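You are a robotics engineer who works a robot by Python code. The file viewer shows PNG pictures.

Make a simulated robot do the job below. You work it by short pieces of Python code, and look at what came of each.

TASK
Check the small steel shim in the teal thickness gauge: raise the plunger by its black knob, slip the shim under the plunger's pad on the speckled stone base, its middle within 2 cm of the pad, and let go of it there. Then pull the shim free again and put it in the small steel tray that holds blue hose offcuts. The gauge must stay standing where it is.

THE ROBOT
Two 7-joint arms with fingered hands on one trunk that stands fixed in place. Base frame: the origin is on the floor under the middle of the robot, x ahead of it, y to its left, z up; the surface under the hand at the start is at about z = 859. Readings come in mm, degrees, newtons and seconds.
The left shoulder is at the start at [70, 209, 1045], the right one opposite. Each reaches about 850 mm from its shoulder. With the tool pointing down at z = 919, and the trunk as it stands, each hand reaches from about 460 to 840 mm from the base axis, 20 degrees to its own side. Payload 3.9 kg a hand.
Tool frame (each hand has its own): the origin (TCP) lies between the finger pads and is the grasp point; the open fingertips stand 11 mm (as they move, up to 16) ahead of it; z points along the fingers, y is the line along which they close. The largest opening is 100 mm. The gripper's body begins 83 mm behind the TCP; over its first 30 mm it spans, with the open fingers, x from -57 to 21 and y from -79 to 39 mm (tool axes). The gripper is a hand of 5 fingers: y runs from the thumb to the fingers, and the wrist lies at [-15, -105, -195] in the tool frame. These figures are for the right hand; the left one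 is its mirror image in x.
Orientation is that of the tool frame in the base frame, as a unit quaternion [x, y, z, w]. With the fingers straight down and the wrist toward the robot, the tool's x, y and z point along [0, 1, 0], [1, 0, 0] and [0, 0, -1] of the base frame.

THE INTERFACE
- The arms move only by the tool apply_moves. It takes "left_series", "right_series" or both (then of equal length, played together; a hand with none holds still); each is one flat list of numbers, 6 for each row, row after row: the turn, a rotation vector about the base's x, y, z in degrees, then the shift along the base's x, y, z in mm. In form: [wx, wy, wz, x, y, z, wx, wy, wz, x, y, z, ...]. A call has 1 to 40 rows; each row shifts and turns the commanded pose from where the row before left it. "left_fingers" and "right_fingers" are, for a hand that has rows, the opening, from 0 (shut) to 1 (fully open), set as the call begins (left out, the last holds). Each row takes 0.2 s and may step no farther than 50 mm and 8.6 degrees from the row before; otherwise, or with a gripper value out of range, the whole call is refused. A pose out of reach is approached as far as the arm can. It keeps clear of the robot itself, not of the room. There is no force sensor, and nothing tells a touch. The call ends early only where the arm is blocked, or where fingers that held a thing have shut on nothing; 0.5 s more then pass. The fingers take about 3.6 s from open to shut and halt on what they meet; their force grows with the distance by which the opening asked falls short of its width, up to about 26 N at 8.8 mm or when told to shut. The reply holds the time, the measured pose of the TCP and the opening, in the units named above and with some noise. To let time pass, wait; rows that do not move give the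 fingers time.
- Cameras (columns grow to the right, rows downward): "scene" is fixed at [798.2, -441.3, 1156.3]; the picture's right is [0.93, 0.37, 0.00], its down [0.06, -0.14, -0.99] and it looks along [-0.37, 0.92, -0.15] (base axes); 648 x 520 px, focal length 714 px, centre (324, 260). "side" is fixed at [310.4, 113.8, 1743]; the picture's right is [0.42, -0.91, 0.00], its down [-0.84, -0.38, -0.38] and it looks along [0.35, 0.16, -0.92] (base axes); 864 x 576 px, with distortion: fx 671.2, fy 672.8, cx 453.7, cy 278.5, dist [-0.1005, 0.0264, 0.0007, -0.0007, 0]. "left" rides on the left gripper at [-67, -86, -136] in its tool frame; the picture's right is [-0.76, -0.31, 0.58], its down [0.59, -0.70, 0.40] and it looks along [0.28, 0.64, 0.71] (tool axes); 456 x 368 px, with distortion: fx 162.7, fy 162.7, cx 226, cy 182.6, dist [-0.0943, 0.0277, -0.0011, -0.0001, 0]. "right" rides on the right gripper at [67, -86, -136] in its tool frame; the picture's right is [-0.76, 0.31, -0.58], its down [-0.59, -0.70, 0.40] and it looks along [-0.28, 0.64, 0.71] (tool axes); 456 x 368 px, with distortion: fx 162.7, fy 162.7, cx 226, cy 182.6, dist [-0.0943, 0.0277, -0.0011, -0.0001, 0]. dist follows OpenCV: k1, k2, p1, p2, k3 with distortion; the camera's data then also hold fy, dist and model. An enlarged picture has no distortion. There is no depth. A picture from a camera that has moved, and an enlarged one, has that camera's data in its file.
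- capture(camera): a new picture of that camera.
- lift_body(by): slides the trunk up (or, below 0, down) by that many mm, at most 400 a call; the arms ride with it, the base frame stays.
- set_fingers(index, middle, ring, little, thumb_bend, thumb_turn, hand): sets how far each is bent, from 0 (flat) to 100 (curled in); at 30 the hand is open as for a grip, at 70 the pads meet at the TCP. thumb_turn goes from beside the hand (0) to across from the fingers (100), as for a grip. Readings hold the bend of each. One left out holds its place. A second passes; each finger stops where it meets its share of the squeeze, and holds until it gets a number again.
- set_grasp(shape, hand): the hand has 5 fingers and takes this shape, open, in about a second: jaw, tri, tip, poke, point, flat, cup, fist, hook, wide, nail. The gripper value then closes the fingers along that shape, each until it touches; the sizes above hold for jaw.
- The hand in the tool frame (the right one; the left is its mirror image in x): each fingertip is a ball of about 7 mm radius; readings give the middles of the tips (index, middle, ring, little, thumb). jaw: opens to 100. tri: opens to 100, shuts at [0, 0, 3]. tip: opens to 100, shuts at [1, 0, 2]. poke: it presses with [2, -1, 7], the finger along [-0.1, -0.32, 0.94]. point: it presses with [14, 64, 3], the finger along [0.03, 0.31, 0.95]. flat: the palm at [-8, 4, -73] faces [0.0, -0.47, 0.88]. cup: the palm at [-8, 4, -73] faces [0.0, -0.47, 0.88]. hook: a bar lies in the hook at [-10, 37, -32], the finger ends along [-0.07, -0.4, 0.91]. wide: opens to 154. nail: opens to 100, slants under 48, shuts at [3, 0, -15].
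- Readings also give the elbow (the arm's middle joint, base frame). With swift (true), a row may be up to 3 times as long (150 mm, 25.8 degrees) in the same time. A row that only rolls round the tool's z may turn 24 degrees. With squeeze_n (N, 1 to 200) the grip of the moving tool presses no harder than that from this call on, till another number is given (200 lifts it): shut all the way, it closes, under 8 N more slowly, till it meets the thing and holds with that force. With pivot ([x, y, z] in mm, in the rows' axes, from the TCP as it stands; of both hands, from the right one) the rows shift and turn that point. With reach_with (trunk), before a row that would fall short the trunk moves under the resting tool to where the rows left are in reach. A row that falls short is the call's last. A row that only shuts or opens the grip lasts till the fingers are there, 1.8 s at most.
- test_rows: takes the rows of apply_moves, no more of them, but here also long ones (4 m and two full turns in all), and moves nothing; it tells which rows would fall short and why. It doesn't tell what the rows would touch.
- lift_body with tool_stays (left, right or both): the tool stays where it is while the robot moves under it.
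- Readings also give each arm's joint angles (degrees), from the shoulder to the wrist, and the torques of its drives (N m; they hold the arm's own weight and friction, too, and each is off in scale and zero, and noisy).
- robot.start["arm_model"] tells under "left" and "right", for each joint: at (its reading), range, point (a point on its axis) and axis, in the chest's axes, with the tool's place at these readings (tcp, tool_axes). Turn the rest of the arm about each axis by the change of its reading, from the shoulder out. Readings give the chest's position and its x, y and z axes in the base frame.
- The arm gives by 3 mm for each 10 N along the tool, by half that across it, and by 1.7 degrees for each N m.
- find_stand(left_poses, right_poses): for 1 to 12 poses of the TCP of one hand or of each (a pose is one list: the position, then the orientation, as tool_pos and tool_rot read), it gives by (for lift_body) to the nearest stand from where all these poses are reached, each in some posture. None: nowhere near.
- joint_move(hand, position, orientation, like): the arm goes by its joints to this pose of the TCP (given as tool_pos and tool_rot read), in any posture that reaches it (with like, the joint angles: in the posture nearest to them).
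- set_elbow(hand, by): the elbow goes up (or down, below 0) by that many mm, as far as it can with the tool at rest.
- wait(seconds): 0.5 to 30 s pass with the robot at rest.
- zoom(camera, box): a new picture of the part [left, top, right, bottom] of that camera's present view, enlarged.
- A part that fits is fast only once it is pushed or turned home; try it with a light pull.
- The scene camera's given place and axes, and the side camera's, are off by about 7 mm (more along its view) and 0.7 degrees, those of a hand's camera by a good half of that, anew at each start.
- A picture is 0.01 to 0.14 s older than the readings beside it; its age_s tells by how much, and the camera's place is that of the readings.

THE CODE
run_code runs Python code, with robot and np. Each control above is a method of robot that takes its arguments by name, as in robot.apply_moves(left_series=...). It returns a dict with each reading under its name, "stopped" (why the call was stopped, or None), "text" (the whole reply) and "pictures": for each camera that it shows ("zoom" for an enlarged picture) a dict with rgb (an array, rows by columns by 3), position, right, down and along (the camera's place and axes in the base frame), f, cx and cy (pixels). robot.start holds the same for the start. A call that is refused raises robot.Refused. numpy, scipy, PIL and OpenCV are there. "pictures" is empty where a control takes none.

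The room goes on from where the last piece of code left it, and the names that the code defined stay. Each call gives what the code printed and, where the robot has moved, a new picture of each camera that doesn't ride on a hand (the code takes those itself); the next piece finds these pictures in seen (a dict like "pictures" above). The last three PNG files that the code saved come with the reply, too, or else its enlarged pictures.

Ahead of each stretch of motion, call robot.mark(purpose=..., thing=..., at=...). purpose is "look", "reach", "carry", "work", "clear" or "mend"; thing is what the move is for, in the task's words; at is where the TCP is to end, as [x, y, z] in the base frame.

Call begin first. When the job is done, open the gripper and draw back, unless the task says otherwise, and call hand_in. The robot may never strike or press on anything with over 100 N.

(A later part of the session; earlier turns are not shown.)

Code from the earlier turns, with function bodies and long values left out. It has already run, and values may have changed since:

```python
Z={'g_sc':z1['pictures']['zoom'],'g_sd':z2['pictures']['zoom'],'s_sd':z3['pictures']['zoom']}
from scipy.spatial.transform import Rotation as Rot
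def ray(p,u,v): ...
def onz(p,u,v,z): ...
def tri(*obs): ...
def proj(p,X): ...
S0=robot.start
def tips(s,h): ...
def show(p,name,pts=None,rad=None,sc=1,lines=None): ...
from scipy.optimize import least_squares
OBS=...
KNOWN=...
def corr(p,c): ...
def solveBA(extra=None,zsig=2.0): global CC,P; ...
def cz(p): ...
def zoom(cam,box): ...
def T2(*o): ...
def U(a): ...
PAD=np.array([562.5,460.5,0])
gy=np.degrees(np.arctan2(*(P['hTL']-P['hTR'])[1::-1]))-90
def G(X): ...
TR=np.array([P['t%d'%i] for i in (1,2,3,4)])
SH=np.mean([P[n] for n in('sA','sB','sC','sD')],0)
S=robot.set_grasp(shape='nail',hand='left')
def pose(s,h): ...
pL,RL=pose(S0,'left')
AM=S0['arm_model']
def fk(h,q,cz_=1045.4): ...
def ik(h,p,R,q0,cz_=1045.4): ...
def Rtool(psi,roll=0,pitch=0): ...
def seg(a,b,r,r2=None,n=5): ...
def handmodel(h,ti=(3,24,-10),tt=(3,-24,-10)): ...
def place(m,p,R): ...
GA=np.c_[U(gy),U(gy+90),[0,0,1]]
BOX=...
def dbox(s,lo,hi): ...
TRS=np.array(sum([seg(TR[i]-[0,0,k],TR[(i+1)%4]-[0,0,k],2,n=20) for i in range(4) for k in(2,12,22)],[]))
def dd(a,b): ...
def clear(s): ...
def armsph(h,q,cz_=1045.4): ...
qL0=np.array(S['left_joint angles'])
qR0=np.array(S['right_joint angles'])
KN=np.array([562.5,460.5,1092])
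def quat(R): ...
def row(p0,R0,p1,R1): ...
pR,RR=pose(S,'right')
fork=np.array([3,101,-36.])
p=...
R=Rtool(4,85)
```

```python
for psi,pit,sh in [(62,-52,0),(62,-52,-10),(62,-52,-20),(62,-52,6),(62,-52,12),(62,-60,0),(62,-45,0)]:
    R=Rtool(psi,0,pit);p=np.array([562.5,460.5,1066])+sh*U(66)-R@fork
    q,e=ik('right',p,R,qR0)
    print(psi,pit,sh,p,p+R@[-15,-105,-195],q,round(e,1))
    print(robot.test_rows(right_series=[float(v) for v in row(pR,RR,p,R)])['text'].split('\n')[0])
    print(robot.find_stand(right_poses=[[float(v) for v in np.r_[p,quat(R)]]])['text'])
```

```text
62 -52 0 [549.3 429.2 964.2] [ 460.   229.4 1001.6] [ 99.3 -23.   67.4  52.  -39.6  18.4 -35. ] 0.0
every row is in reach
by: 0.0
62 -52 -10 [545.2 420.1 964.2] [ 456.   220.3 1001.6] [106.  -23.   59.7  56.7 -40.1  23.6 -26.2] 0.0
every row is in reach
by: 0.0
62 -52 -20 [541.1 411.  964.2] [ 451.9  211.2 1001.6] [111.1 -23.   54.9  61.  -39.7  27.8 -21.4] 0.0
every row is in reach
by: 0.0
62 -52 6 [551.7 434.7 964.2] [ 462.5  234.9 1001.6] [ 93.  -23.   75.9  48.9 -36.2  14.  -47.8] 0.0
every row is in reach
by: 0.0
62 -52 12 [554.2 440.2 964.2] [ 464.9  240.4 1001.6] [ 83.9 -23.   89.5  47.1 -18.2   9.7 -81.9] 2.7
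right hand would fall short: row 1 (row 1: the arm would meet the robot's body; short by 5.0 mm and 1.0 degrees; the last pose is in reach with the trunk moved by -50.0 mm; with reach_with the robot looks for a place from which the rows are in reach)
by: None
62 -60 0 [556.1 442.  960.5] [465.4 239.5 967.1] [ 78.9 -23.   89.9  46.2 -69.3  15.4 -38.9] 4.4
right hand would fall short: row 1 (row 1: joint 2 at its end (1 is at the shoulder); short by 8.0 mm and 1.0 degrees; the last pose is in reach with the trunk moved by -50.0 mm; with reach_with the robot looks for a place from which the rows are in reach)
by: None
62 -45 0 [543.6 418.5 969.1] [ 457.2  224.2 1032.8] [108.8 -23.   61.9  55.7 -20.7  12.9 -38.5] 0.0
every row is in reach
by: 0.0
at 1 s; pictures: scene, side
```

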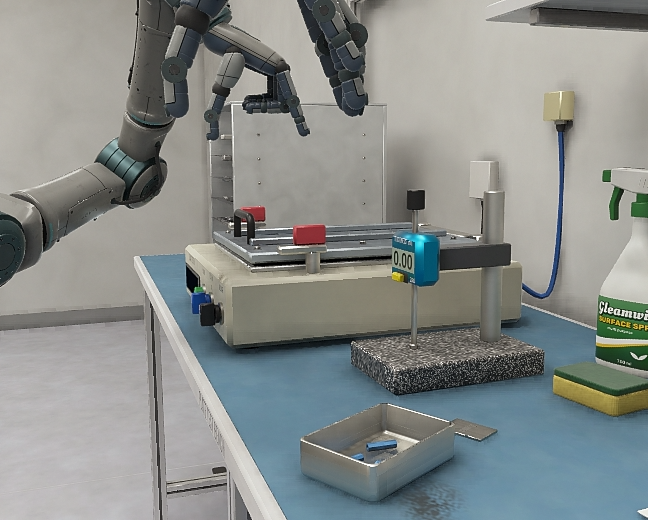

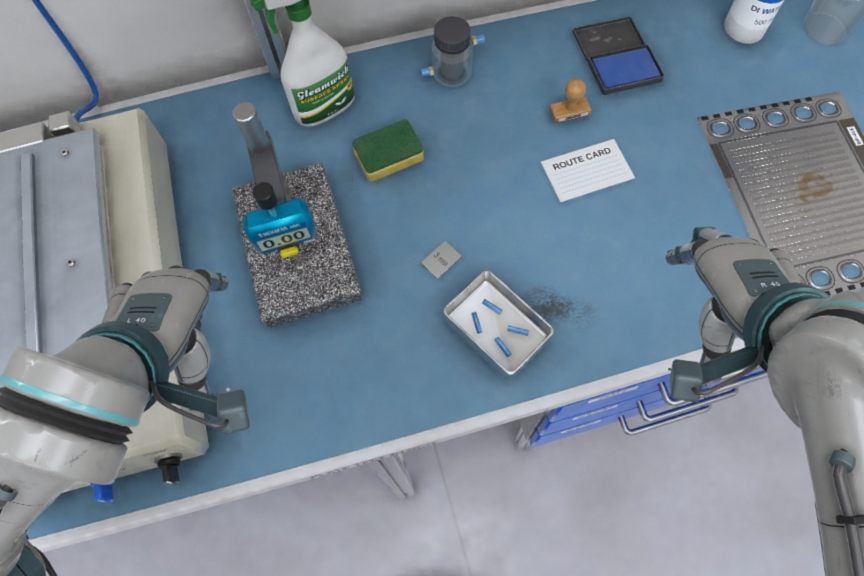

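```python
def forkmodel(ti=(14,101,-38),tm=(-10,105,-36)):
    s=[]
    for x in (9,-8,-25,-45): s+=seg((x,22,-83),(x*0.8-2,-55,-125),13,16,n=8)
    s+=seg((11,27,-81),ti,9,7,n=10)+seg((-9,29,-80),tm,9,7,n=10)
    s+=seg((8,-33,-100),(9,-30,-75),12,18,3)+seg((9,-30,-75),(9,-30,-30),18,14,4)+seg((9,-30,-25),(-10,10,-18),12,10)
    for x,x2,z in((-28,-24,-36),(-45,-35,-44)): s+=seg((x,27,-80),(x,29,z),8.5)+seg((x,29,z),(x2,-13,z),8)
    s+=seg((-15,-70,-148),(-15,-105,-195),38,45,4)
    s+=seg((20,-85,-150),(68,-92,-146),10)+[np.array([70,-92,-143,21])]
    return np.array(s,float)
HR=forkmodel()
HL=handmodel('left');HL[:8,0]-=2
for psi in (58,62,66):
  for pit in (-22,-28,-34):
    out=[]
    for sh in (0,4,8,12):
        R=Rtool(psi,0,pit);p=np.array([562.5,460.5,1075])+sh*U(psi)-R@fork
        q,e=ik('right',p,R,qR0);out.append(round(e,1))
        if sh==4:q4=q
    print(psi,pit,out,q4)
Rk=Rtool(63,0,-31);pk=np.array([562.5,460.5,1064])+4*U(63)-Rk@fork;qk,_=ik('right',pk,Rk,qR0)
sR=np.r_[place(HR,pk,Rk),armsph('right',qk)]
print({k:round(v) for k,v in clear(sR).items() if v<40})
NP=np.array([-3,0,-3.])
for psi in (30,45,55,65,75,85):
  for th in (15,18,22,26):
    R=Rtool(psi,-th);c=PAD+[0,0,893]+27*U(psi+90);p=c-R@NP
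    q,e=ik('left',p,R,qL0);s=np.r_[place(HL,p,R),armsph('left',q)]
    print(psi,th,q,round(e,1),'other',round(dd(s,sR)),{k:round(v) for k,v in clear(s).items() if v<30 and k!='stone'})
```

```text
58 -22 [np.float64(0.0), np.float64(0.8), np.float64(3.9), np.float64(7.0)] [105.3 -23.   89.1  48.4 -83.2 -43.5  34.3]
58 -28 [np.float64(0.0), np.float64(0.0), np.float64(0.0), np.float64(0.6)] [115.1 -23.   70.8  53.1 -78.7 -24.1  40.3]
58 -34 [np.float64(0.1), np.float64(0.1), np.float64(0.1), np.float64(0.1)] [ 115.1  -23.    66.6   56.    68.    15.5 -124. ]
62 -22 [np.float64(0.0), np.float64(0.5), np.float64(3.6), np.float64(6.7)] [105.2 -23.   88.4  45.5 -74.  -41.7  22.6]
62 -28 [np.float64(0.0), np.float64(0.0), np.float64(0.0), np.float64(0.2)] [115.1 -23.   68.6  50.7 -60.4 -21.   20.3]
62 -34 [np.float64(0.1), np.float64(0.1), np.float64(0.1), np.float64(0.1)] [ 112.7  -22.    67.8   53.8   89.1   12.2 -148. ]
66 -22 [np.float64(0.1), np.float64(1.7), np.float64(4.8), np.float64(7.9)] [103.9 -23.   89.5  42.7 -66.6 -41.8  11.4]
66 -28 [np.float64(0.0), np.float64(0.0), np.float64(0.0), np.float64(1.3)] [113.2 -23.   68.9  47.3 -43.3 -22.2   0.2]
66 -34 [np.float64(0.0), np.float64(0.0), np.float64(0.0), np.float64(0.0)] [113.7 -23.   63.5  50.5 -35.2  -9.7 -10.1]
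{'head': 9, 'btn': 23, 'garm': 24, 'stem': 0, 'knob': 5}
30 15 [144.3  93.7  42.4  98.9 -85.5 -69.8  63.5] 0.0 other 14 {'head': -8, 'btn': 23, 'garm': 20, 'stem': 24, 'mach': 30, 'plate': 8, 'clamp': -12}
30 18 [146.7  95.5  40.6  98.6 -84.4 -68.4  62. ] 0.0 other 20 {'head': -3, 'btn': 27, 'garm': 24, 'stem': 24, 'mach': 24, 'plate': 3, 'clamp': -18}
30 22 [151.2  98.2  37.4  98.1 -83.  -67.2  60. ] 0.0 other 29 {'head': 2, 'garm': 29, 'stem': 25, 'mach': 15, 'plate': -5, 'clamp': -25}
30 26 [163.6 104.2  29.3  97.5 -83.1 -70.1  58.6] 0.0 other 38 {'head': 8, 'stem': 25, 'mach': -5, 'plate': -20, 'clamp': -33}
45 15 [143.1  93.6  43.2 105.1 -94.7 -78.4  89. ] 0.0 other -6 {'head': -7, 'btn': 17, 'garm': 24, 'stem': 24, 'plate': 21, 'clamp': 12}
45 18 [145.6  96.1  41.6 105.6 -95.3 -76.6  87.9] 0.0 other -1 {'head': -2, 'btn': 20, 'garm': 28, 'stem': 24, 'mach': 26, 'plate': 16, 'clamp': 7}
45 22 [149.7  99.9  39.  106.1 -96.1 -74.6  86.4] 0.0 other 8 {'head': 4, 'btn': 26, 'stem': 24, 'mach': 15, 'plate': 10, 'clamp': 2}
45 26 [155.1 104.6  35.9 106.5 -97.  -73.8  84.5] 0.0 other 18 {'head': 11, 'stem': 25, 'mach': 1, 'plate': 0, 'clamp': -5}
55 15 [140.7  91.3  44.4 107.7 -97.  -85.2 105.5] 0.0 other -15 {'head': -8, 'btn': 13, 'garm': 27, 'stem': 24, 'clamp': 28}
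55 18 [142.9  94.   43.  108.6 -98.6 -83.1 104.8] 0.0 other -13 {'head': -3, 'btn': 17, 'stem': 24, 'plate': 28, 'clamp': 24}
55 22 [ 146.2   97.9   40.8  109.8 -100.7  -80.5  103.8] 0.0 other -5 {'head': 3, 'btn': 22, 'stem': 25, 'mach': 21, 'plate': 22, 'clamp': 20}
55 26 [ 150.2  102.3   38.3  110.8 -102.9  -78.5  102.4] 0.0 other 4 {'head': 9, 'btn': 27, 'stem': 25, 'mach': 10, 'plate': 17, 'clamp': 18}
65 15 [137.8  87.7  45.8 108.9 -96.3 -92.7 121.6] 0.0 other -14 {'head': -10, 'btn': 11, 'stem': 24}
65 18 [139.6  90.3  44.5 110.3 -98.7 -90.5 121.4] 0.0 other -17 {'head': -5, 'btn': 15, 'stem': 24}
65 22 [ 142.2   94.    42.6  112.1 -102.   -87.5  121.1] 0.0 other -16 {'head': 1, 'btn': 20, 'stem': 25}
65 26 [ 145.2   98.1   40.5  113.7 -105.4  -84.8  120.5] 0.0 other -9 {'head': 7, 'btn': 25, 'stem': 25, 'mach': 21}
75 15 [ 134.7   83.1   47.3  108.8  -92.8 -100.7  137.2] 0.0 other -14 {'head': -6, 'btn': 7, 'stem': 25}
75 18 [136.1  85.5  46.2 110.6 -95.8 -98.4 137.5] 0.0 other -17 {'head': -3, 'btn': 12, 'stem': 25}
75 22 [ 138.1   88.9   44.6  112.8 -100.   -95.5  137.9] 0.0 other -16 {'head': 2, 'btn': 18, 'stem': 25}
75 26 [ 140.3   92.5   42.7  114.9 -104.3  -92.6  138.2] 0.0 other -19 {'head': 8, 'btn': 24, 'stem': 25}
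85 15 [ 131.8   77.9   48.5  107.2  -87.1 -108.5  152.2] 0.0 other -16 {'head': -5, 'btn': 3, 'stem': 25}
85 18 [ 132.8   80.1   47.7  109.3  -90.4 -106.5  153. ] 0.0 other -17 {'head': -2, 'btn': 8, 'stem': 25}
85 22 [ 134.1   83.1   46.5  112.   -95.  -103.9  154.1] 0.0 other -16 {'head': 3, 'btn': 15, 'stem': 26}
85 26 [ 135.6   86.1   45.1  114.5  -99.7 -101.2  155.1] 0.0 other -19 {'head': 9, 'btn': 21, 'stem': 26}
at 1 s; pictures: none, as the robot has not moved
```

```python
res=[]
for th in (0,6):
 for psi in range(70,136,10):
  best=None
  for a in range(-50,-19,2):
   for b in range(-58,21,2):
    c=PAD+GA@[a,b,893];R=Rtool(psi,-th);p=c-R@NP
    ok=all(G(c+k*25*U(psi))[0]>=-61 and abs(G(c+k*25*U(psi))[1])<=68 for k in(-1,1))
    if not ok: continue
    s=place(HL,p,R);d=min(dbox(s,*BOX['head']),dbox(s,*BOX['btn'])-3)
    if best is None or d>best[0]: best=(round(d,1),a,b)
  c=PAD+GA@[best[1],best[2],893];p=c-R@NP;q,e=ik('left',p,R,qL0)
  print(th,psi,best,c,q,round(e,1))
pL,RL=pose(S,'left')
R=Rtool(70);p=SH+[0,0,25]-R@NP
print(ik('left',p,R,qL0))
print(robot.test_rows(left_series=[float(v) for v in row(pL,RL,p,R)])['text'])
```

```text
0 70 (np.float64(-2.0), -38, -56) [572.4 393.6 893. ] [ 122.8   60.4   55.2   96.9  -75.7 -110.3  138.6] 0.0
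0 80 (np.float64(-1.0), -40, -52) [568.2 395.1 893. ] [ 122.6   57.    54.1   93.8  -68.9 -116.7  150.2] 0.0
0 90 (np.float64(0.4), -44, -48) [562.6 395.4 893. ] [ 123.2   53.6   51.9   90.6  -61.  -122.   161.4] 0.0
0 100 (np.float64(3.4), -46, -46) [559.8 395.5 893. ] [ 123.9   49.3   48.6   86.1  -52.6 -125.5  171. ] 0.0
0 110 (np.float64(2.0), -50, -44) [555.5 394.3 893. ] [ 132.1   37.9   30.6   81.8  -40.6 -116.   172. ] 0.0
0 120 (np.float64(1.1), -50, -42) [554.1 395.7 893. ] [ 133.7   27.6   18.4   76.1  -27.3 -110.8  172. ] 0.0
0 130 (np.float64(2.8), -50, -42) [554.1 395.7 893. ] [ 132.2   18.3    7.4   69.7  -11.9 -109.3  172. ] 0.0
6 70 (np.float64(-0.9), -38, -56) [572.4 393.6 893. ] [ 124.3   64.6   54.5  101.4  -81.  -105.5  140. ] 0.0
6 80 (np.float64(-0.1), -40, -52) [568.2 395.1 893. ] [ 123.9   61.2   53.9   98.9  -74.7 -112.4  152.3] 0.0
6 90 (np.float64(3.6), -44, -48) [562.6 395.4 893. ] [ 124.2   57.5   52.2   96.1  -67.2 -118.5  164.3] 0.0
6 100 (np.float64(4.8), -46, 20) [515.1 444.1 893. ] [ 134.8   64.6   41.5  100.9  -63.4 -123.3  172. ] 0.0
6 110 (np.float64(8.6), -50, 20) [512.2 441.4 893. ] [ 147.    45.5   17.3   97.   -51.4 -106.1  172. ] 0.0
6 120 (np.float64(8.6), -50, 20) [512.2 441.4 893. ] [146.3  32.5   7.9  91.7 -38.5 -98.8 172. ] 0.0
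6 130 (np.float64(9.1), -50, -42) [554.1 395.7 893. ] [135.7  14.1   2.6  75.9 -14.8 -99.6 172. ] 0.0
(array([ 111.8,   33. ,   59.3,   70.2,  -68.9, -106.5,  138. ]), np.float64(0.0031596503691099626))
every row is in reach
left fingertips at the last pose, as now bent (base frame): [[685.0, 345.0, 884.0], [653.0, 287.0, 914.0], [637.0, 287.0, 919.0], [627.0, 292.0, 927.0], [645.0, 239.0, 881.0]]
at 1 s; pictures: scene, side
```

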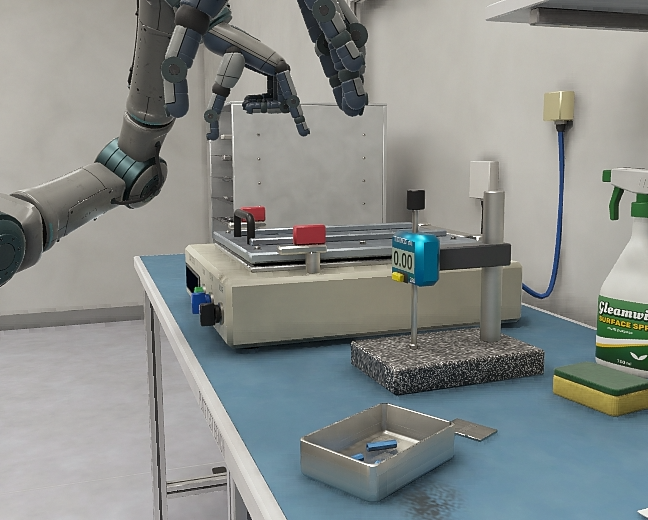

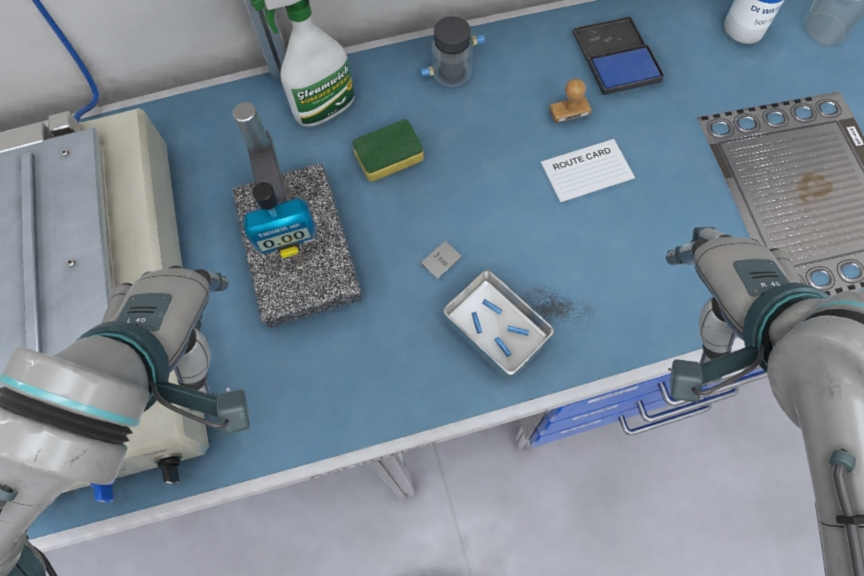

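```python
from scipy.interpolate import CubicSpline,PchipInterpolator
CMD={h:pose(S,h) for h in('left','right')}
def path(h,way,n,start=None,ease=True):
    """smooth path through the poses in way; gives n poses"""
    p0,R0=start or CMD[h];ps=[p0]+[np.array(w[0],float) for w in way];Rs=[R0]+[w[1] for w in way]
    X=np.array([np.r_[p,Rot.from_matrix(R@R0.T).as_rotvec()*200] for p,R in zip(ps,Rs)])
    s=np.r_[0,np.cumsum(np.linalg.norm(np.diff(X,axis=0),axis=1)+1e-6)];s/=s[-1]
    f=PchipInterpolator(s,X);t=np.linspace(0,1,n+1)[1:]
    if ease: t=0.25*t+0.75*(3*t**2-2*t**3)
    return [(x[:3],Rot.from_rotvec(x[3:]/200).as_matrix()@R0) for x in f(t)]
def series(h,ps):
    out=[];a=CMD[h]
    for b in ps: out+=row(*a,*b);a=b
    return [round(float(v),3) for v in out]
def pad_(ps,n,h): return ps+[ps[-1] if ps else CMD[h]]*(n-len(ps))
def args_(left,right):
    n=max(len(left or []),len(right or []));kw={}
    for h,ps in(('left',left),('right',right)):
        if ps is not None: kw[h+'_series']=series(h,pad_(ps,n,h))
    return kw
def test(left=None,right=None): 
    t=robot.test_rows(**args_(left,right))['text'].split('\n');t=[x for x in t if 'fingertips' not in x];print(t);return t[0].startswith('every')
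def brief(hs=('left','right')):
    for h in hs:
        p,R=pose(S,h);print(h,'t',S['clock'],'pos',p,'err',p-CMD[h][0],np.round(np.degrees(Rot.from_matrix(R@CMD[h][1].T).as_rotvec()),1),'gap',S[h+'_finger_gap'],S[h+'_bend'],'\n  tips',S[h+'_fingertips'],'\n  q',S[h+'_joint angles'],'tau',S[h+'_joint torques'],'elbow',S[h+'_elbow'],S['chest position'])
def go(left=None,right=None,**kw):
    global S
    S=robot.apply_moves(**args_(left,right),**kw)
    for h,ps in(('left',left),('right',right)):
        if ps: CMD[h]=ps[-1]
    if S['stopped']: print('STOPPED',S['stopped'])
    ex=[l for l in S['text'].split('\n') if not l.startswith(('left_','right_','clock','chest','trunk'))]
    if ex: print(ex)
    brief([h for h,ps in(('left',left),('right',right)) if ps is not None])
def chk(m,ps,lim=40):
    d={}
    for p,R in ps:
        for k,v in clear(place(m,p,R)).items(): d[k]=min(d.get(k,1e9),v)
    print({k:round(v,1) for k,v in d.items() if v<lim})
R=Rtool(70,-8);p=SH+[0,0,45]-R@NP
ps=path('left',[(p+[-45,0,75],Rtool(64,-7)),(p,R)],13)
chk(handmodel('left',(1,50,0),(0,-55,2)),ps)
if test(left=ps):
    robot.mark(purpose='reach',thing='small steel shim',at=[665,294,856])
    go(left=ps,left_fingers=0.45)
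    a=zoom('scene',[415,340,535,450]);show(cz(a),'a.png',tips(S,'left'),7,2)
    b=zoom('left',[185,180,275,260]);show(cz(b),'b.png',tips(S,'left')[[0,4]],7,2,lines=[[P[k] for k in('sA','sB','sC','sD','sA')]])
```

```text
{'tray': np.float64(5.4)}
['every row is in reach']
["left joints allow a turn about the tool's z of: [160.0, -50.0]"]
left t 4.0 pos [665.8 292.9 904.2] err [ 0.2 -0.6  1.7] [ 0.2 -0.1 -0.2] gap 44.6 [61.0, 91.0, 94.0, 96.0, 42.0, 100.0] 
  tips [[-1.5, 28.9, -13.5], [8.8, -10.8, -32.6], [23.5, -16.4, -41.6], [32.4, -16.3, -48.4], [-0.8, -29.3, -13.3]] 
  q [114.9, 38.7, 60.5, 78.5, -74.5, -102.5, 142.3] tau [19.81, -2.58, 7.07, -2.48, -0.79, -0.4, 0.0] elbow [293.3, 366.6, 1133.2] [-0.0, 0.0, 1045.2]
at 4 s; pictures: scene, side, a.png, b.png
```

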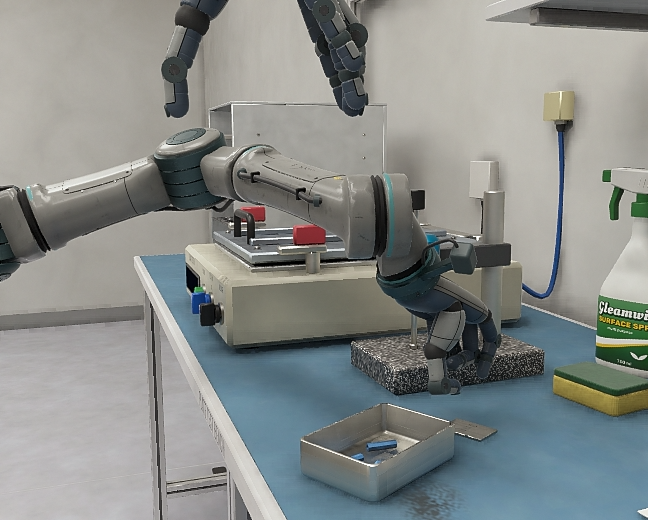

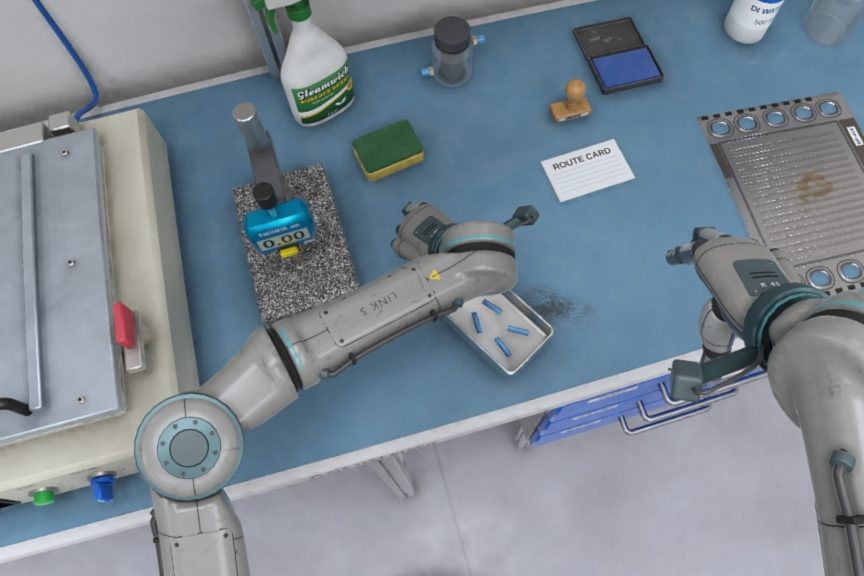

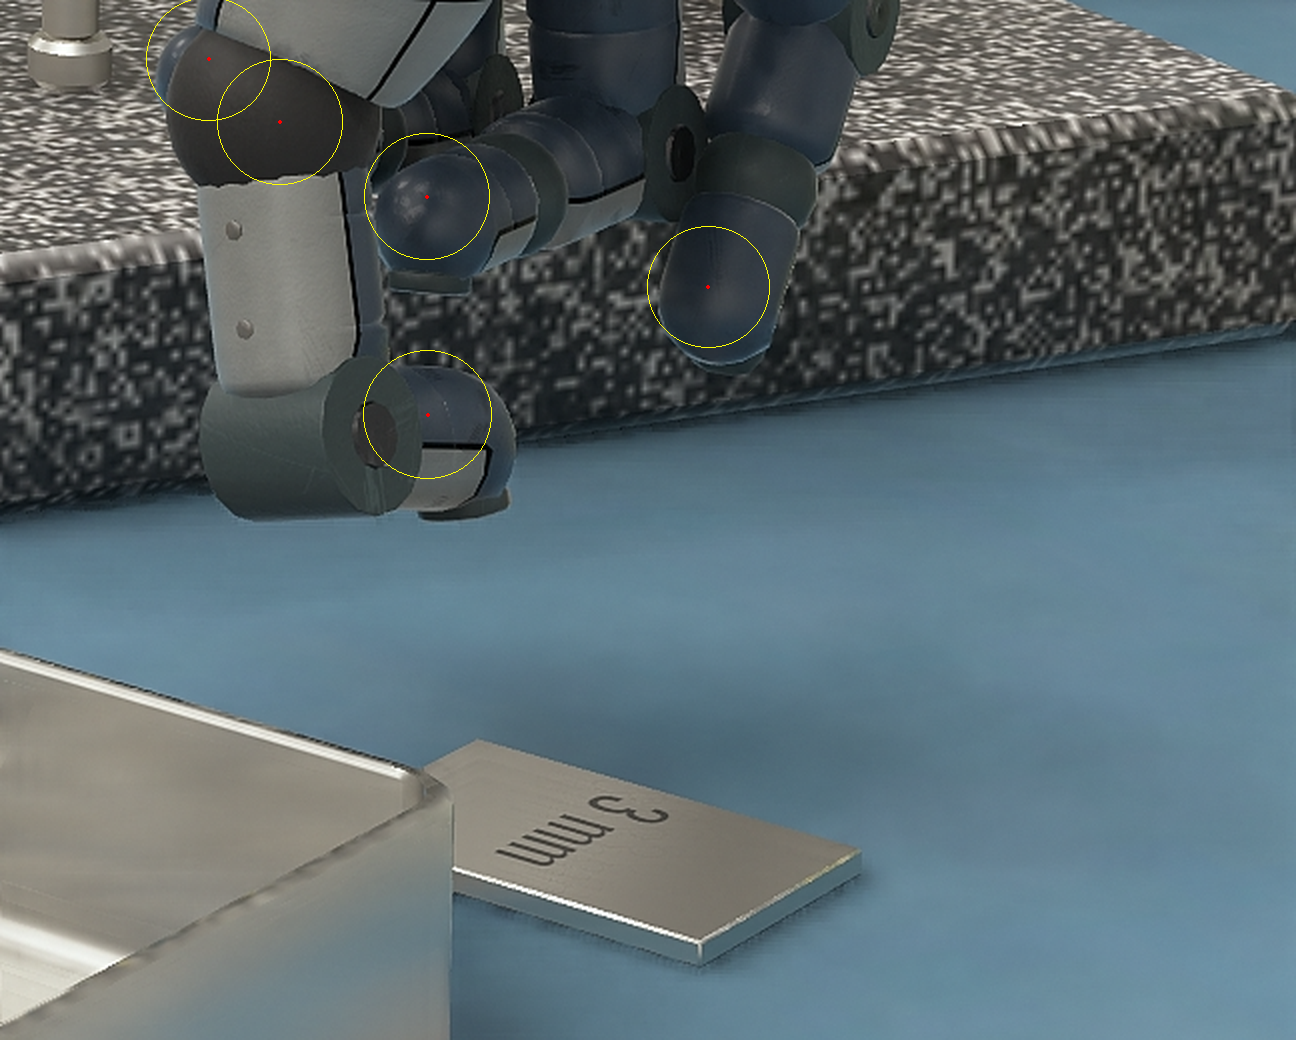

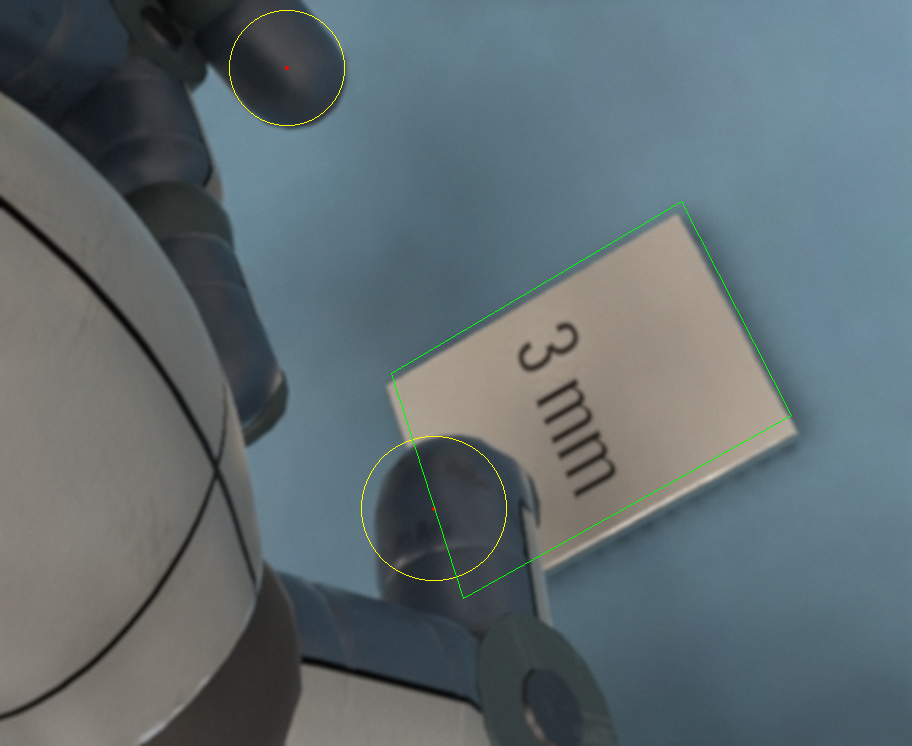

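```python
def readavg(n=6):
    global S
    rs=[robot.capture(camera='scene') for _ in range(n)]
    if 'left_tool_pos' not in rs[0]: print(rs[0].keys());return
    S=dict(rs[-1])
    for h in('left','right'):
        for k in('_tool_pos','_tool_rot','_fingertips','_joint torques','_finger_gap'): S[h+k]=np.round(np.mean([r[h+k] for r in rs],0),4 if 'rot' in k else 2).tolist()
readavg();brief(['left'])
a=zoom('scene',[415,340,535,450]);show(cz(a),'a.png',tips(S,'left'),7,2)
b=zoom('left',[185,180,275,260]);show(cz(b),'b.png',tips(S,'left')[[0,4]],7,2,lines=[[P[k] for k in('sA','sB','sC','sD','sA')]])
c=zoom('right',[95,100,170,160]);show(cz(c),'c.png',tips(S,'left')[[0,4]],7,2.5,lines=[[P[k] for k in('sA','sB','sC','sD','sA')]])
Z['n_sc'],Z['n_l'],Z['n_r']=a,b,c;T1=tips(S,'left');print(b['position'],T1)
```

```text
dict_keys(['stopped', 'text', 'taken', 'pictures'])
left t 4.0 pos [665.8 292.9 904.2] err [ 0.2 -0.6  1.7] [ 0.2 -0.1 -0.2] gap 44.6 [61.0, 91.0, 94.0, 96.0, 42.0, 100.0] 
  tips [[-1.5, 28.9, -13.5], [8.8, -10.8, -32.6], [23.5, -16.4, -41.6], [32.4, -16.3, -48.4], [-0.8, -29.3, -13.3]] 
  q [114.9, 38.7, 60.5, 78.5, -74.5, -102.5, 142.3] tau [19.81, -2.58, 7.07, -2.48, -0.79, -0.4, 0.0] elbow [293.3, 366.6, 1133.2] [-0.0, 0.0, 1045.2]
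[ 681.2  195.5 1046.7] [[675.4 320.1 917.9]
 [649.6 287.2 935.2]
 [632.8 287.4 942.1]
 [623.7 290.8 947.6]
 [654.7 265.7 917.3]]
at 4 s; pictures: a.png, b.png, c.png
```

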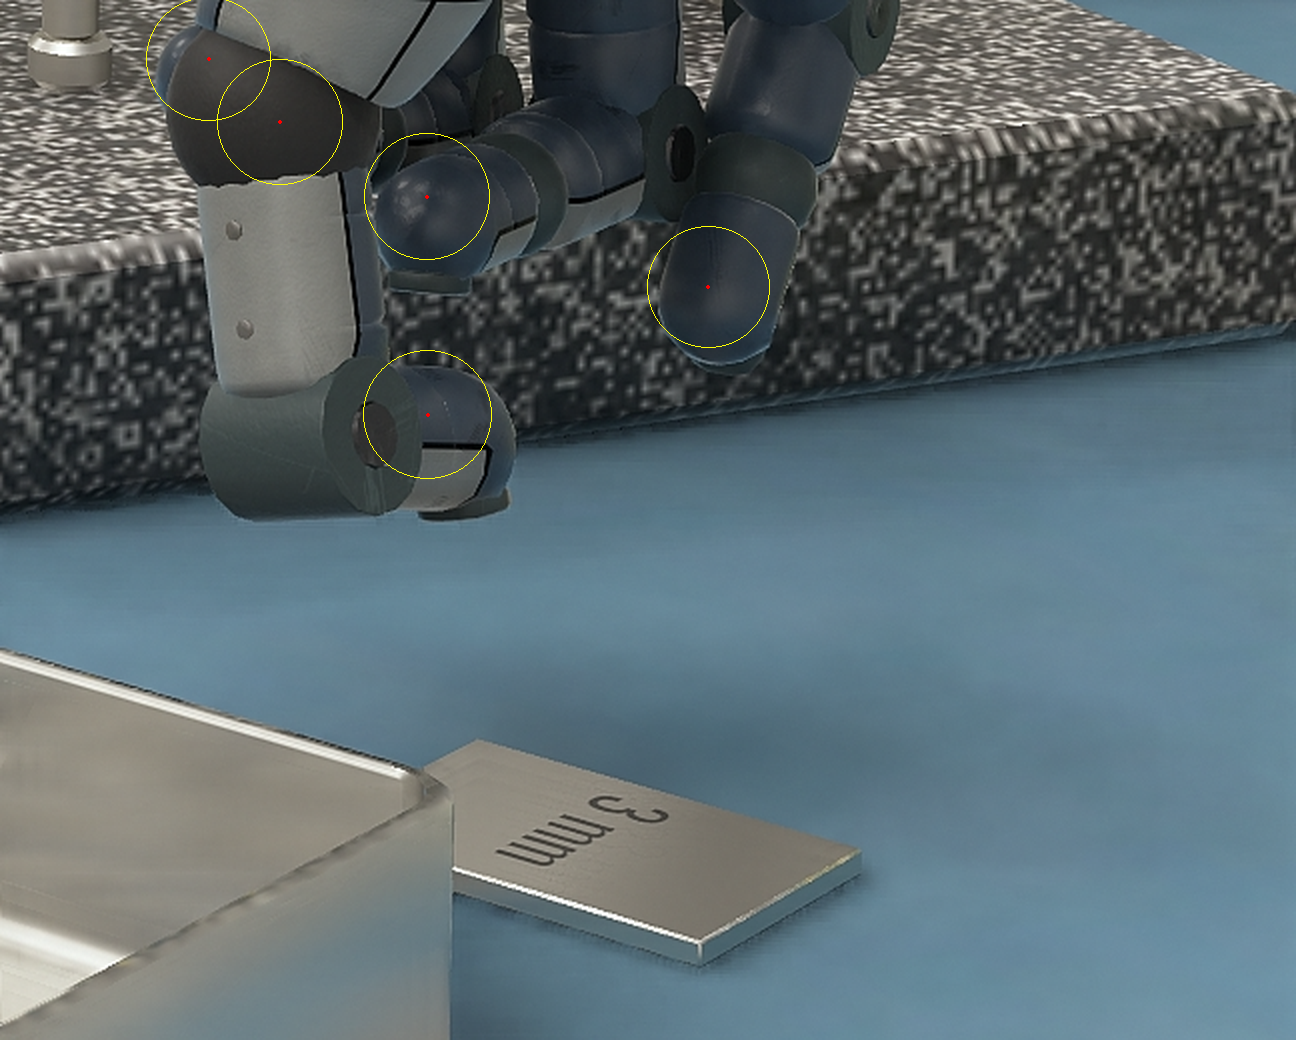

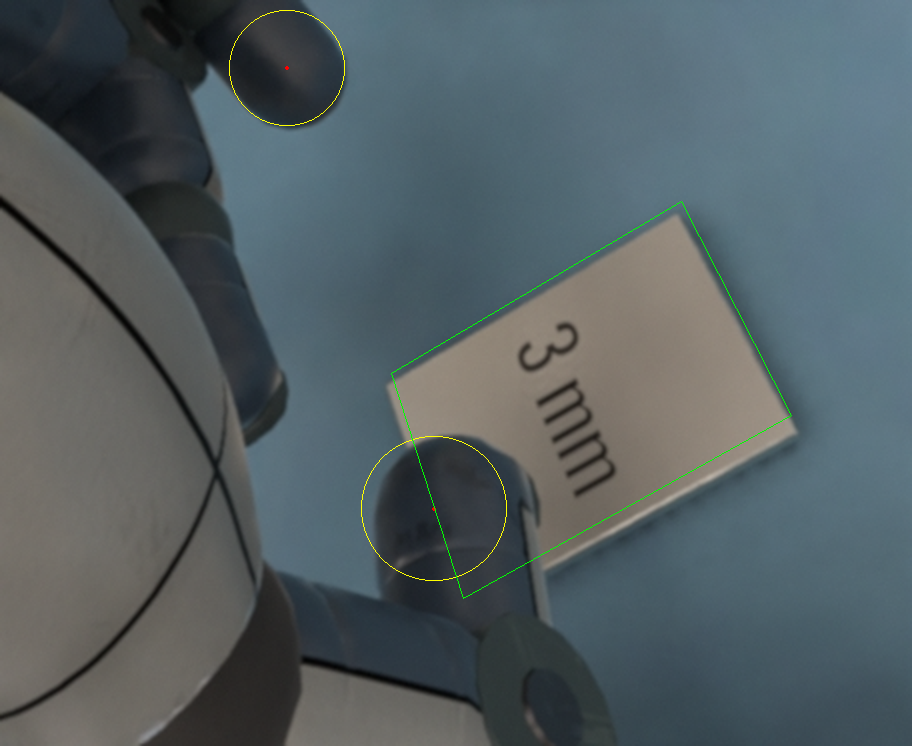

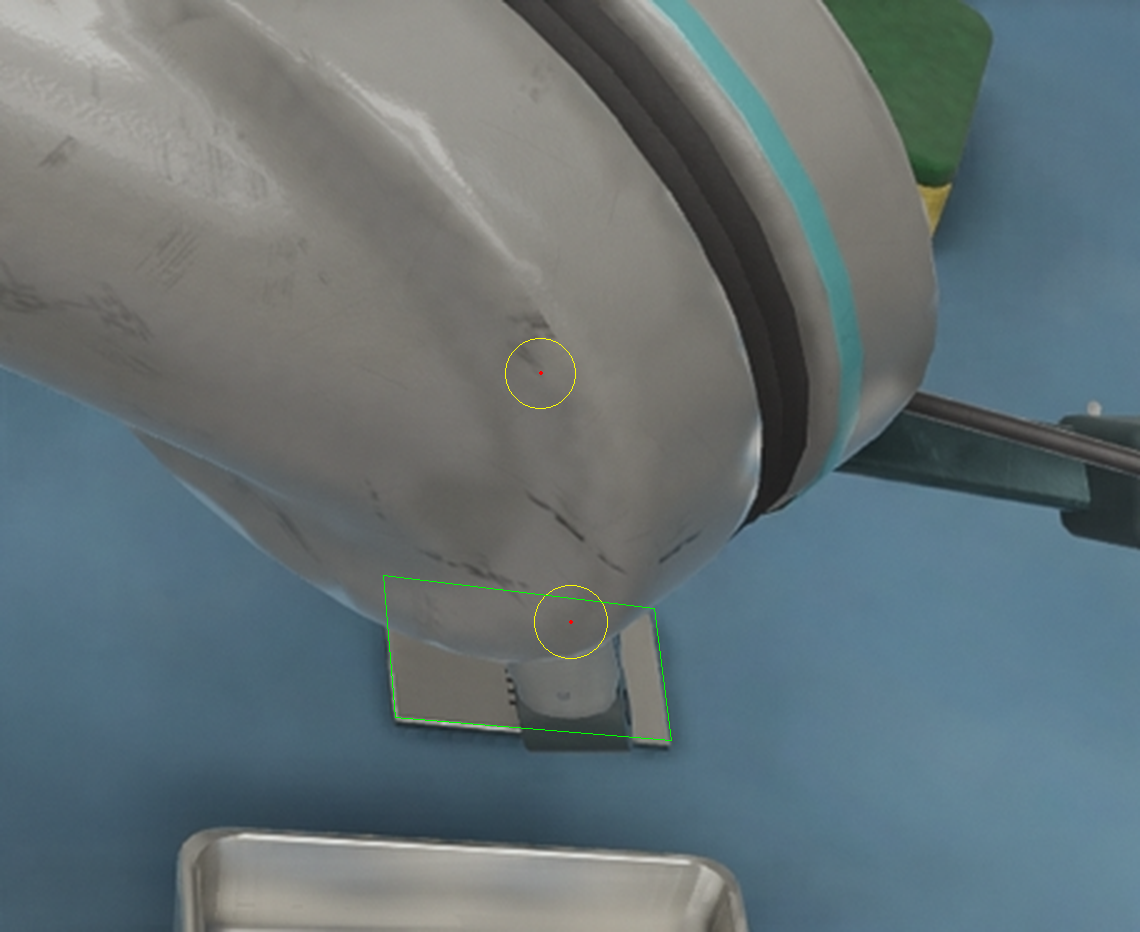

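```python
OBS['sA'].append(('n_l',794,427,2));OBS['sB'].append(('n_l',679,214,2));OBS['sC'].append(('n_l',386,385,2))
KNOWN+=[('n_sc',720,304,2,T1[0],0.6),('n_sc',436,217,2,T1[1],0.6),('n_sc',450,432,2,T1[4],0.8),('n_l',288,69,2,T1[0],0.6),('n_l',448,507,2,T1[4],0.8)]
names,sd=solveBA()
for n in('knob','padtop','sA','sB','sC','sD','sFR','sFL','hTR','hTL'): print(n,P[n])
SH=np.mean([P[n] for n in('sA','sB','sC','sD')],0);print(SH)
print(proj(cz(Z['n_sc']),T1[[0,1,4]])*2)
for n,o in {'t1':[('y_sd',627,217,1.5),('s_r',483,309,2),('f_sc',452,423,1)],'t2':[('y_sd',388,442,1.5),('s_r',181,295,2),('f_sc',385,404,1)],
 't3':[('y_sd',762,797,1.5),('s_r',213,671,2),('f_sc',301,438,1)],'t4':[('y_sd',1005,552,1.5),('s_r',537,639,2),('f_sc',376,465,1)]}.items():
    X,e=T2(*o);print(n,X,e,(X-SH)@U(70));P[n]=X
TR=np.array([P['t%d'%i] for i in (1,2,3,4)])
pL,RL=pose(S,'left')
X,e=T2(('n_sc',375,436,2),('n_l',553,712,2));print('thumb IP',RL.T@(X-pL),e)
X,e=T2(('n_sc',510,495,2),('n_l',530,470,2));print('nail corner',RL.T@(X-pL),e)
```

```text
cost 40.73088616297111 201 4.04994404477639
scene [3.98, -2.45, 6.46, -0.08, -0.32, 0.39]
side [0.27, -1.78, -8.63, 0.07, 0.24, -0.22]
left [0.44, 0.45, 0.47, -0.12, -0.0, 0.28]
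right [1.59, 3.81, -2.51, -0.13, 0.25, -0.51]
knob [ 561.8  459.3 1104.3]
padtop [561.9 459.2 900. ]
sA [684.  266.9 863.1]
sB [696.3 298.8 863.1]
sC [649.5 316.1 863.1]
sD [637.  284.  863.1]
sFR [564.  366.  895.3]
sFL [471.8 466.8 895.2]
hTR [ 576.6  429.2 1050.3]
hTL [ 533.3  476.3 1049.9]
[666.7 291.5 863.1]
[[720.2 300.7]
 [438.  210.4]
 [439.1 429.8]]
t1 [664.6 220.9 895.8] [0.4 1.3 1. ] -67.00746143625277
t2 [586.7 250.2 894. ] [0.7 0.8 0.4] -66.12626831348554
t3 [543.3 134.1 895.8] [0.4 0.7 0.4] -190.0412036124368
t4 [623.7 105.2 895.2] [1.3 0.6 0.9] -189.75771959224227
thumb IP [ -7.8 -51.7 -19. ] [0.1 0.1]
nail corner [ -7.8 -27.3  -6.2] [0.2 0.2]
at 4 s; pictures: none, as the robot has not moved
```

```python
PAD=np.array([561.85,459.25,0]);ZT=860.0;ZS=895.2
for k in('head','btn','garm','knob'):
    lo,hi=BOX[k];BOX[k]=([lo[0],lo[1],lo[2]+1],[hi[0],hi[1],hi[2]+1])
BOX['stone']=([-65,-71.5,860],[158,71.5,ZS])
TRS=np.array(sum([seg(TR[i]-[0,0,k],TR[(i+1)%4]-[0,0,k],3,n=30) for i in range(4) for k in(3,12,22)],[]))
NP=np.array([-1.3,0,-5.])
HL=handmodel('left',(1.5,29,-13.5),(1,-29,-13.5));HL[:8,0]-=2
HL=np.r_[HL,seg((-3,-47,-53),(0,-52,-19),9.5)+seg((0,-52,-19),(-1,-29,-13.5),9,8)]
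for th in (0,5,8,12):
 for psi in (60,70,80):
  out=[]
  for a,b in [(-36,56),(-38,48),(-40,40),(-42,32),(-42,24),(-42,-50)]:
    c=PAD+GA@[a,b,ZS];R=Rtool(psi,-th);p=c-R@NP;s=place(HL,p,R)
    out.append((round(dbox(s,*BOX['head'])),round(dbox(s,*BOX['btn'])),round(G(c-23*U(psi))[0])))
  print(th,psi,out)
# right index reach for pressing on the shim
IT=np.array([8,82,-16.])
for a,b in [(-44,44),(-46,32),(-48,20),(-20,-5),(-14,0)]:
  c=PAD+GA@[a,b,ZS+10];out=[]
  for pit in(-14,-20,-26):
    R=Rtool(66,0,pit)
    m=0
    for sh in range(-20,40,4):
        q,e=ik('right',c-R@IT+sh*U(68),R,qR0)
        if e>0.3: break
        m=sh
    out.append(m)
  print(a,b,c,out)
```

```text
0 60 [(2, 22, -58), (-2, 14, -60), (-2, 7, -62), (-1, 1, -64), (-1, -4, -64), (1, 1, -64)]
0 70 [(4, 20, -56), (-1, 13, -58), (-2, 7, -60), (-1, 1, -62), (-1, -4, -62), (1, 1, -62)]
0 80 [(5, 17, -54), (1, 12, -56), (-2, 6, -58), (-1, 1, -60), (-1, -5, -60), (0, 4, -60)]
5 60 [(9, 30, -58), (4, 22, -60), (0, 15, -62), (-1, 9, -64), (-1, 2, -64), (0, 1, -64)]
5 70 [(11, 28, -56), (6, 22, -58), (2, 15, -60), (0, 9, -62), (-1, 3, -62), (0, 4, -62)]
5 80 [(13, 25, -54), (7, 20, -56), (4, 15, -58), (2, 9, -60), (0, 3, -60), (0, 5, -60)]
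8 60 [(14, 34, -58), (8, 27, -60), (3, 20, -62), (0, 13, -64), (0, 6, -64), (0, 3, -64)]
8 70 [(16, 33, -56), (10, 27, -58), (6, 20, -60), (2, 14, -62), (0, 7, -62), (0, 4, -62)]
8 80 [(17, 31, -54), (12, 25, -56), (8, 20, -58), (4, 14, -60), (2, 8, -60), (2, 5, -60)]
12 60 [(20, 41, -58), (13, 33, -60), (7, 26, -62), (3, 19, -64), (1, 11, -64), (1, 3, -64)]
12 70 [(21, 40, -56), (16, 33, -58), (11, 26, -60), (6, 20, -62), (2, 13, -62), (2, 4, -62)]
12 80 [(23, 36, -54), (18, 32, -56), (13, 26, -58), (9, 20, -60), (5, 14, -60), (4, 6, -60)]
-44 44 [499.7 461.9 905.2] [4, 16, 24]
-46 32 [506.3 451.7 905.2] [12, 24, 32]
-48 20 [513.  441.5 905.2] [16, 28, 36]
-20 -5 [550.5 442.  905.2] [0, 12, 20]
-14 0 [551.5 449.8 905.2] [-4, 4, 12]
at 4 s; pictures: none, as the robot has not moved
```

```python
TH=10
R=Rtool(70,-TH);c=np.r_[SH[:2],ZT-0.3]+4*U(160)+0.7*U(70);p=c-R@NP
ps=path('left',[(p,R)],5);chk(HL,ps)
robot.mark(purpose='reach',thing='small steel shim',at=p.tolist())
go(left=ps)
def lookL(box=[415,370,520,455]):
    a=zoom('scene',box);show(cz(a),'a.png',tips(S,'left')[[0,4]],7,2)
    b=zoom('left',[170,180,255,255]);show(cz(b),'b.png',tips(S,'left')[[0,4]],7,2)
    return a,b
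a,b=lookL();print(tips(S,'left')[[0,4]])
```

```text
{'tray': np.float64(2.9)}
["left joints allow a turn about the tool's z of: [170.0, -50.0]"]
left t 5.3 pos [662.2 293.5 855.6] err [-0.6 -0.1  1. ] [ 0.  -0.  -0.2] gap 44.6 [61.0, 91.0, 94.0, 96.0, 42.0, 100.0] 
  tips [[-1.5, 28.9, -13.5], [8.8, -10.8, -32.6], [23.5, -16.4, -41.6], [32.4, -16.3, -48.4], [-0.8, -29.3, -13.3]] 
  q [111.0, 40.8, 59.3, 82.4, -81.2, -96.4, 145.6] tau [18.86, -3.18, 6.57, -1.97, -0.64, -0.32, -0.01] elbow [291.6, 378.6, 1116.0] [-0.0, 0.1, 1045.9]
[[671.4 320.9 869.2]
 [650.6 266.5 868.8]]
at 5 s; pictures: scene, side, a.png, b.png
```

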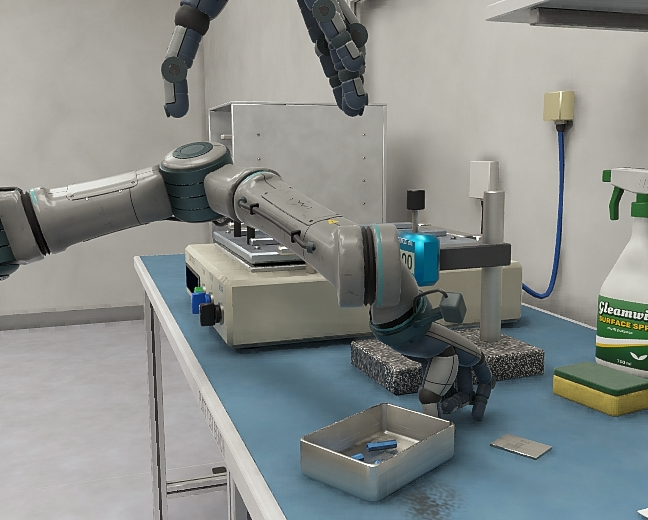

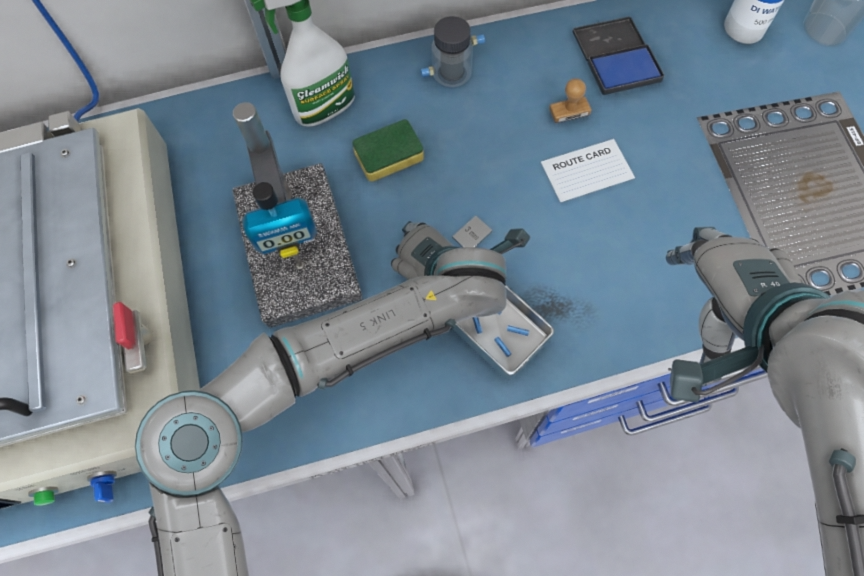

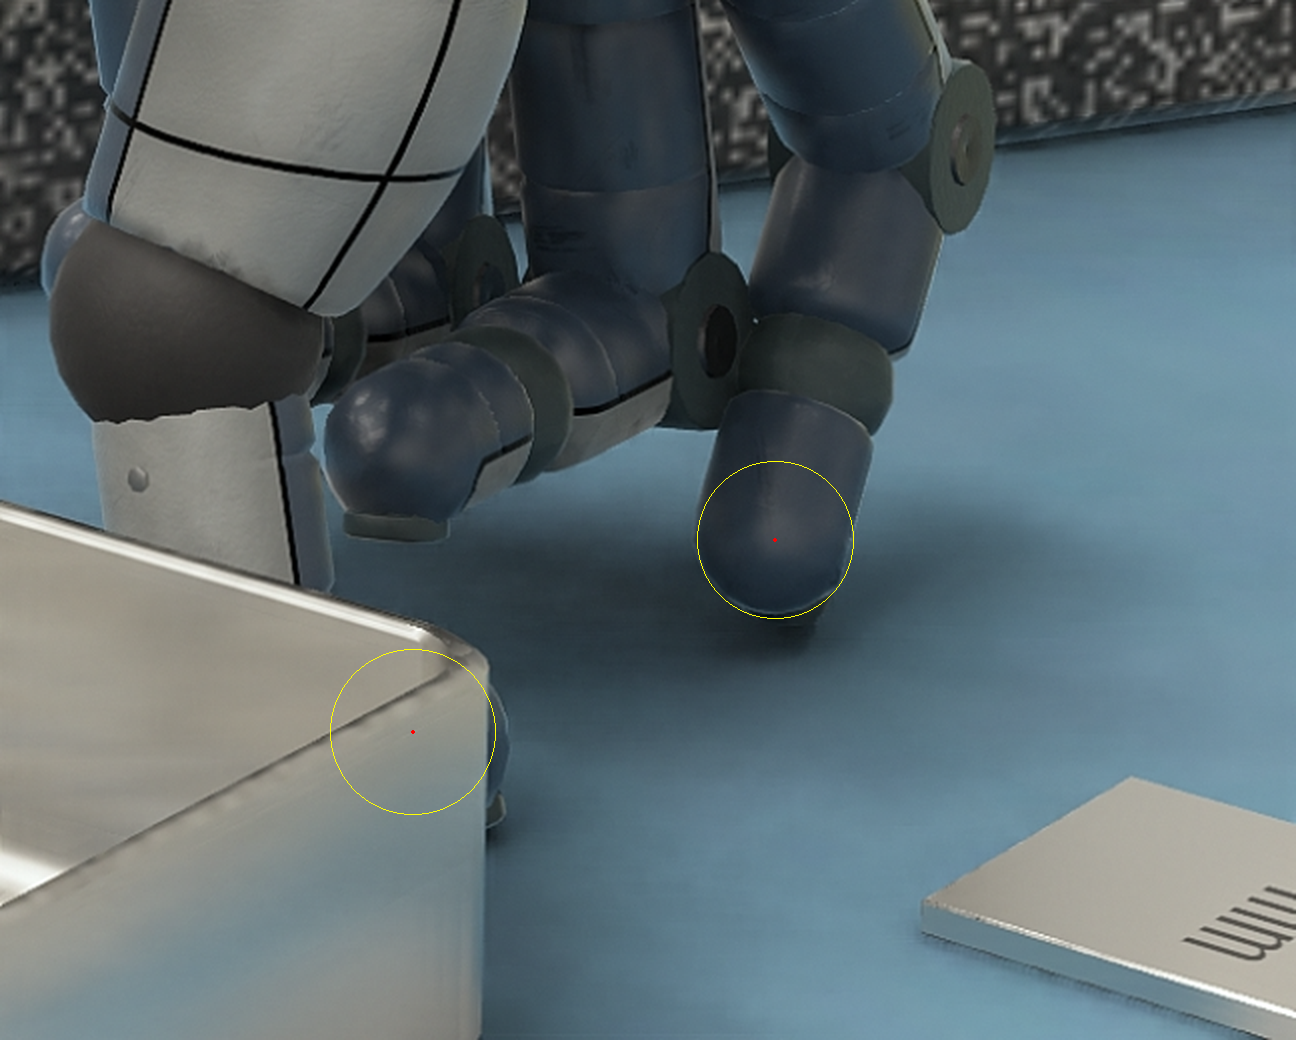

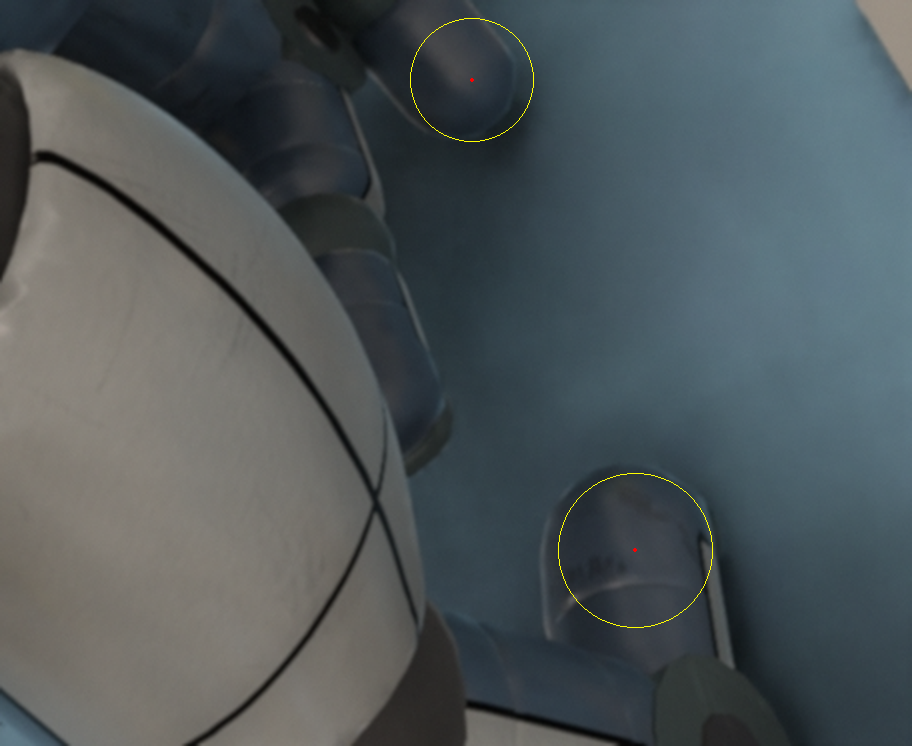

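```python
Z['s2_sc']=zoom('scene',[460,395,568,482]);Z['s2_sd']=zoom('side',[425,195,525,275]);Z['s2_l']=zoom('left',[215,135,310,215])
show(Z['s2_sc'],'a.png',sc=2);show(Z['s2_sd'],'b.png');show(Z['s2_l'],'c.png',sc=2)
```

```text
at 5 s; pictures: a.png, b.png, c.png
```

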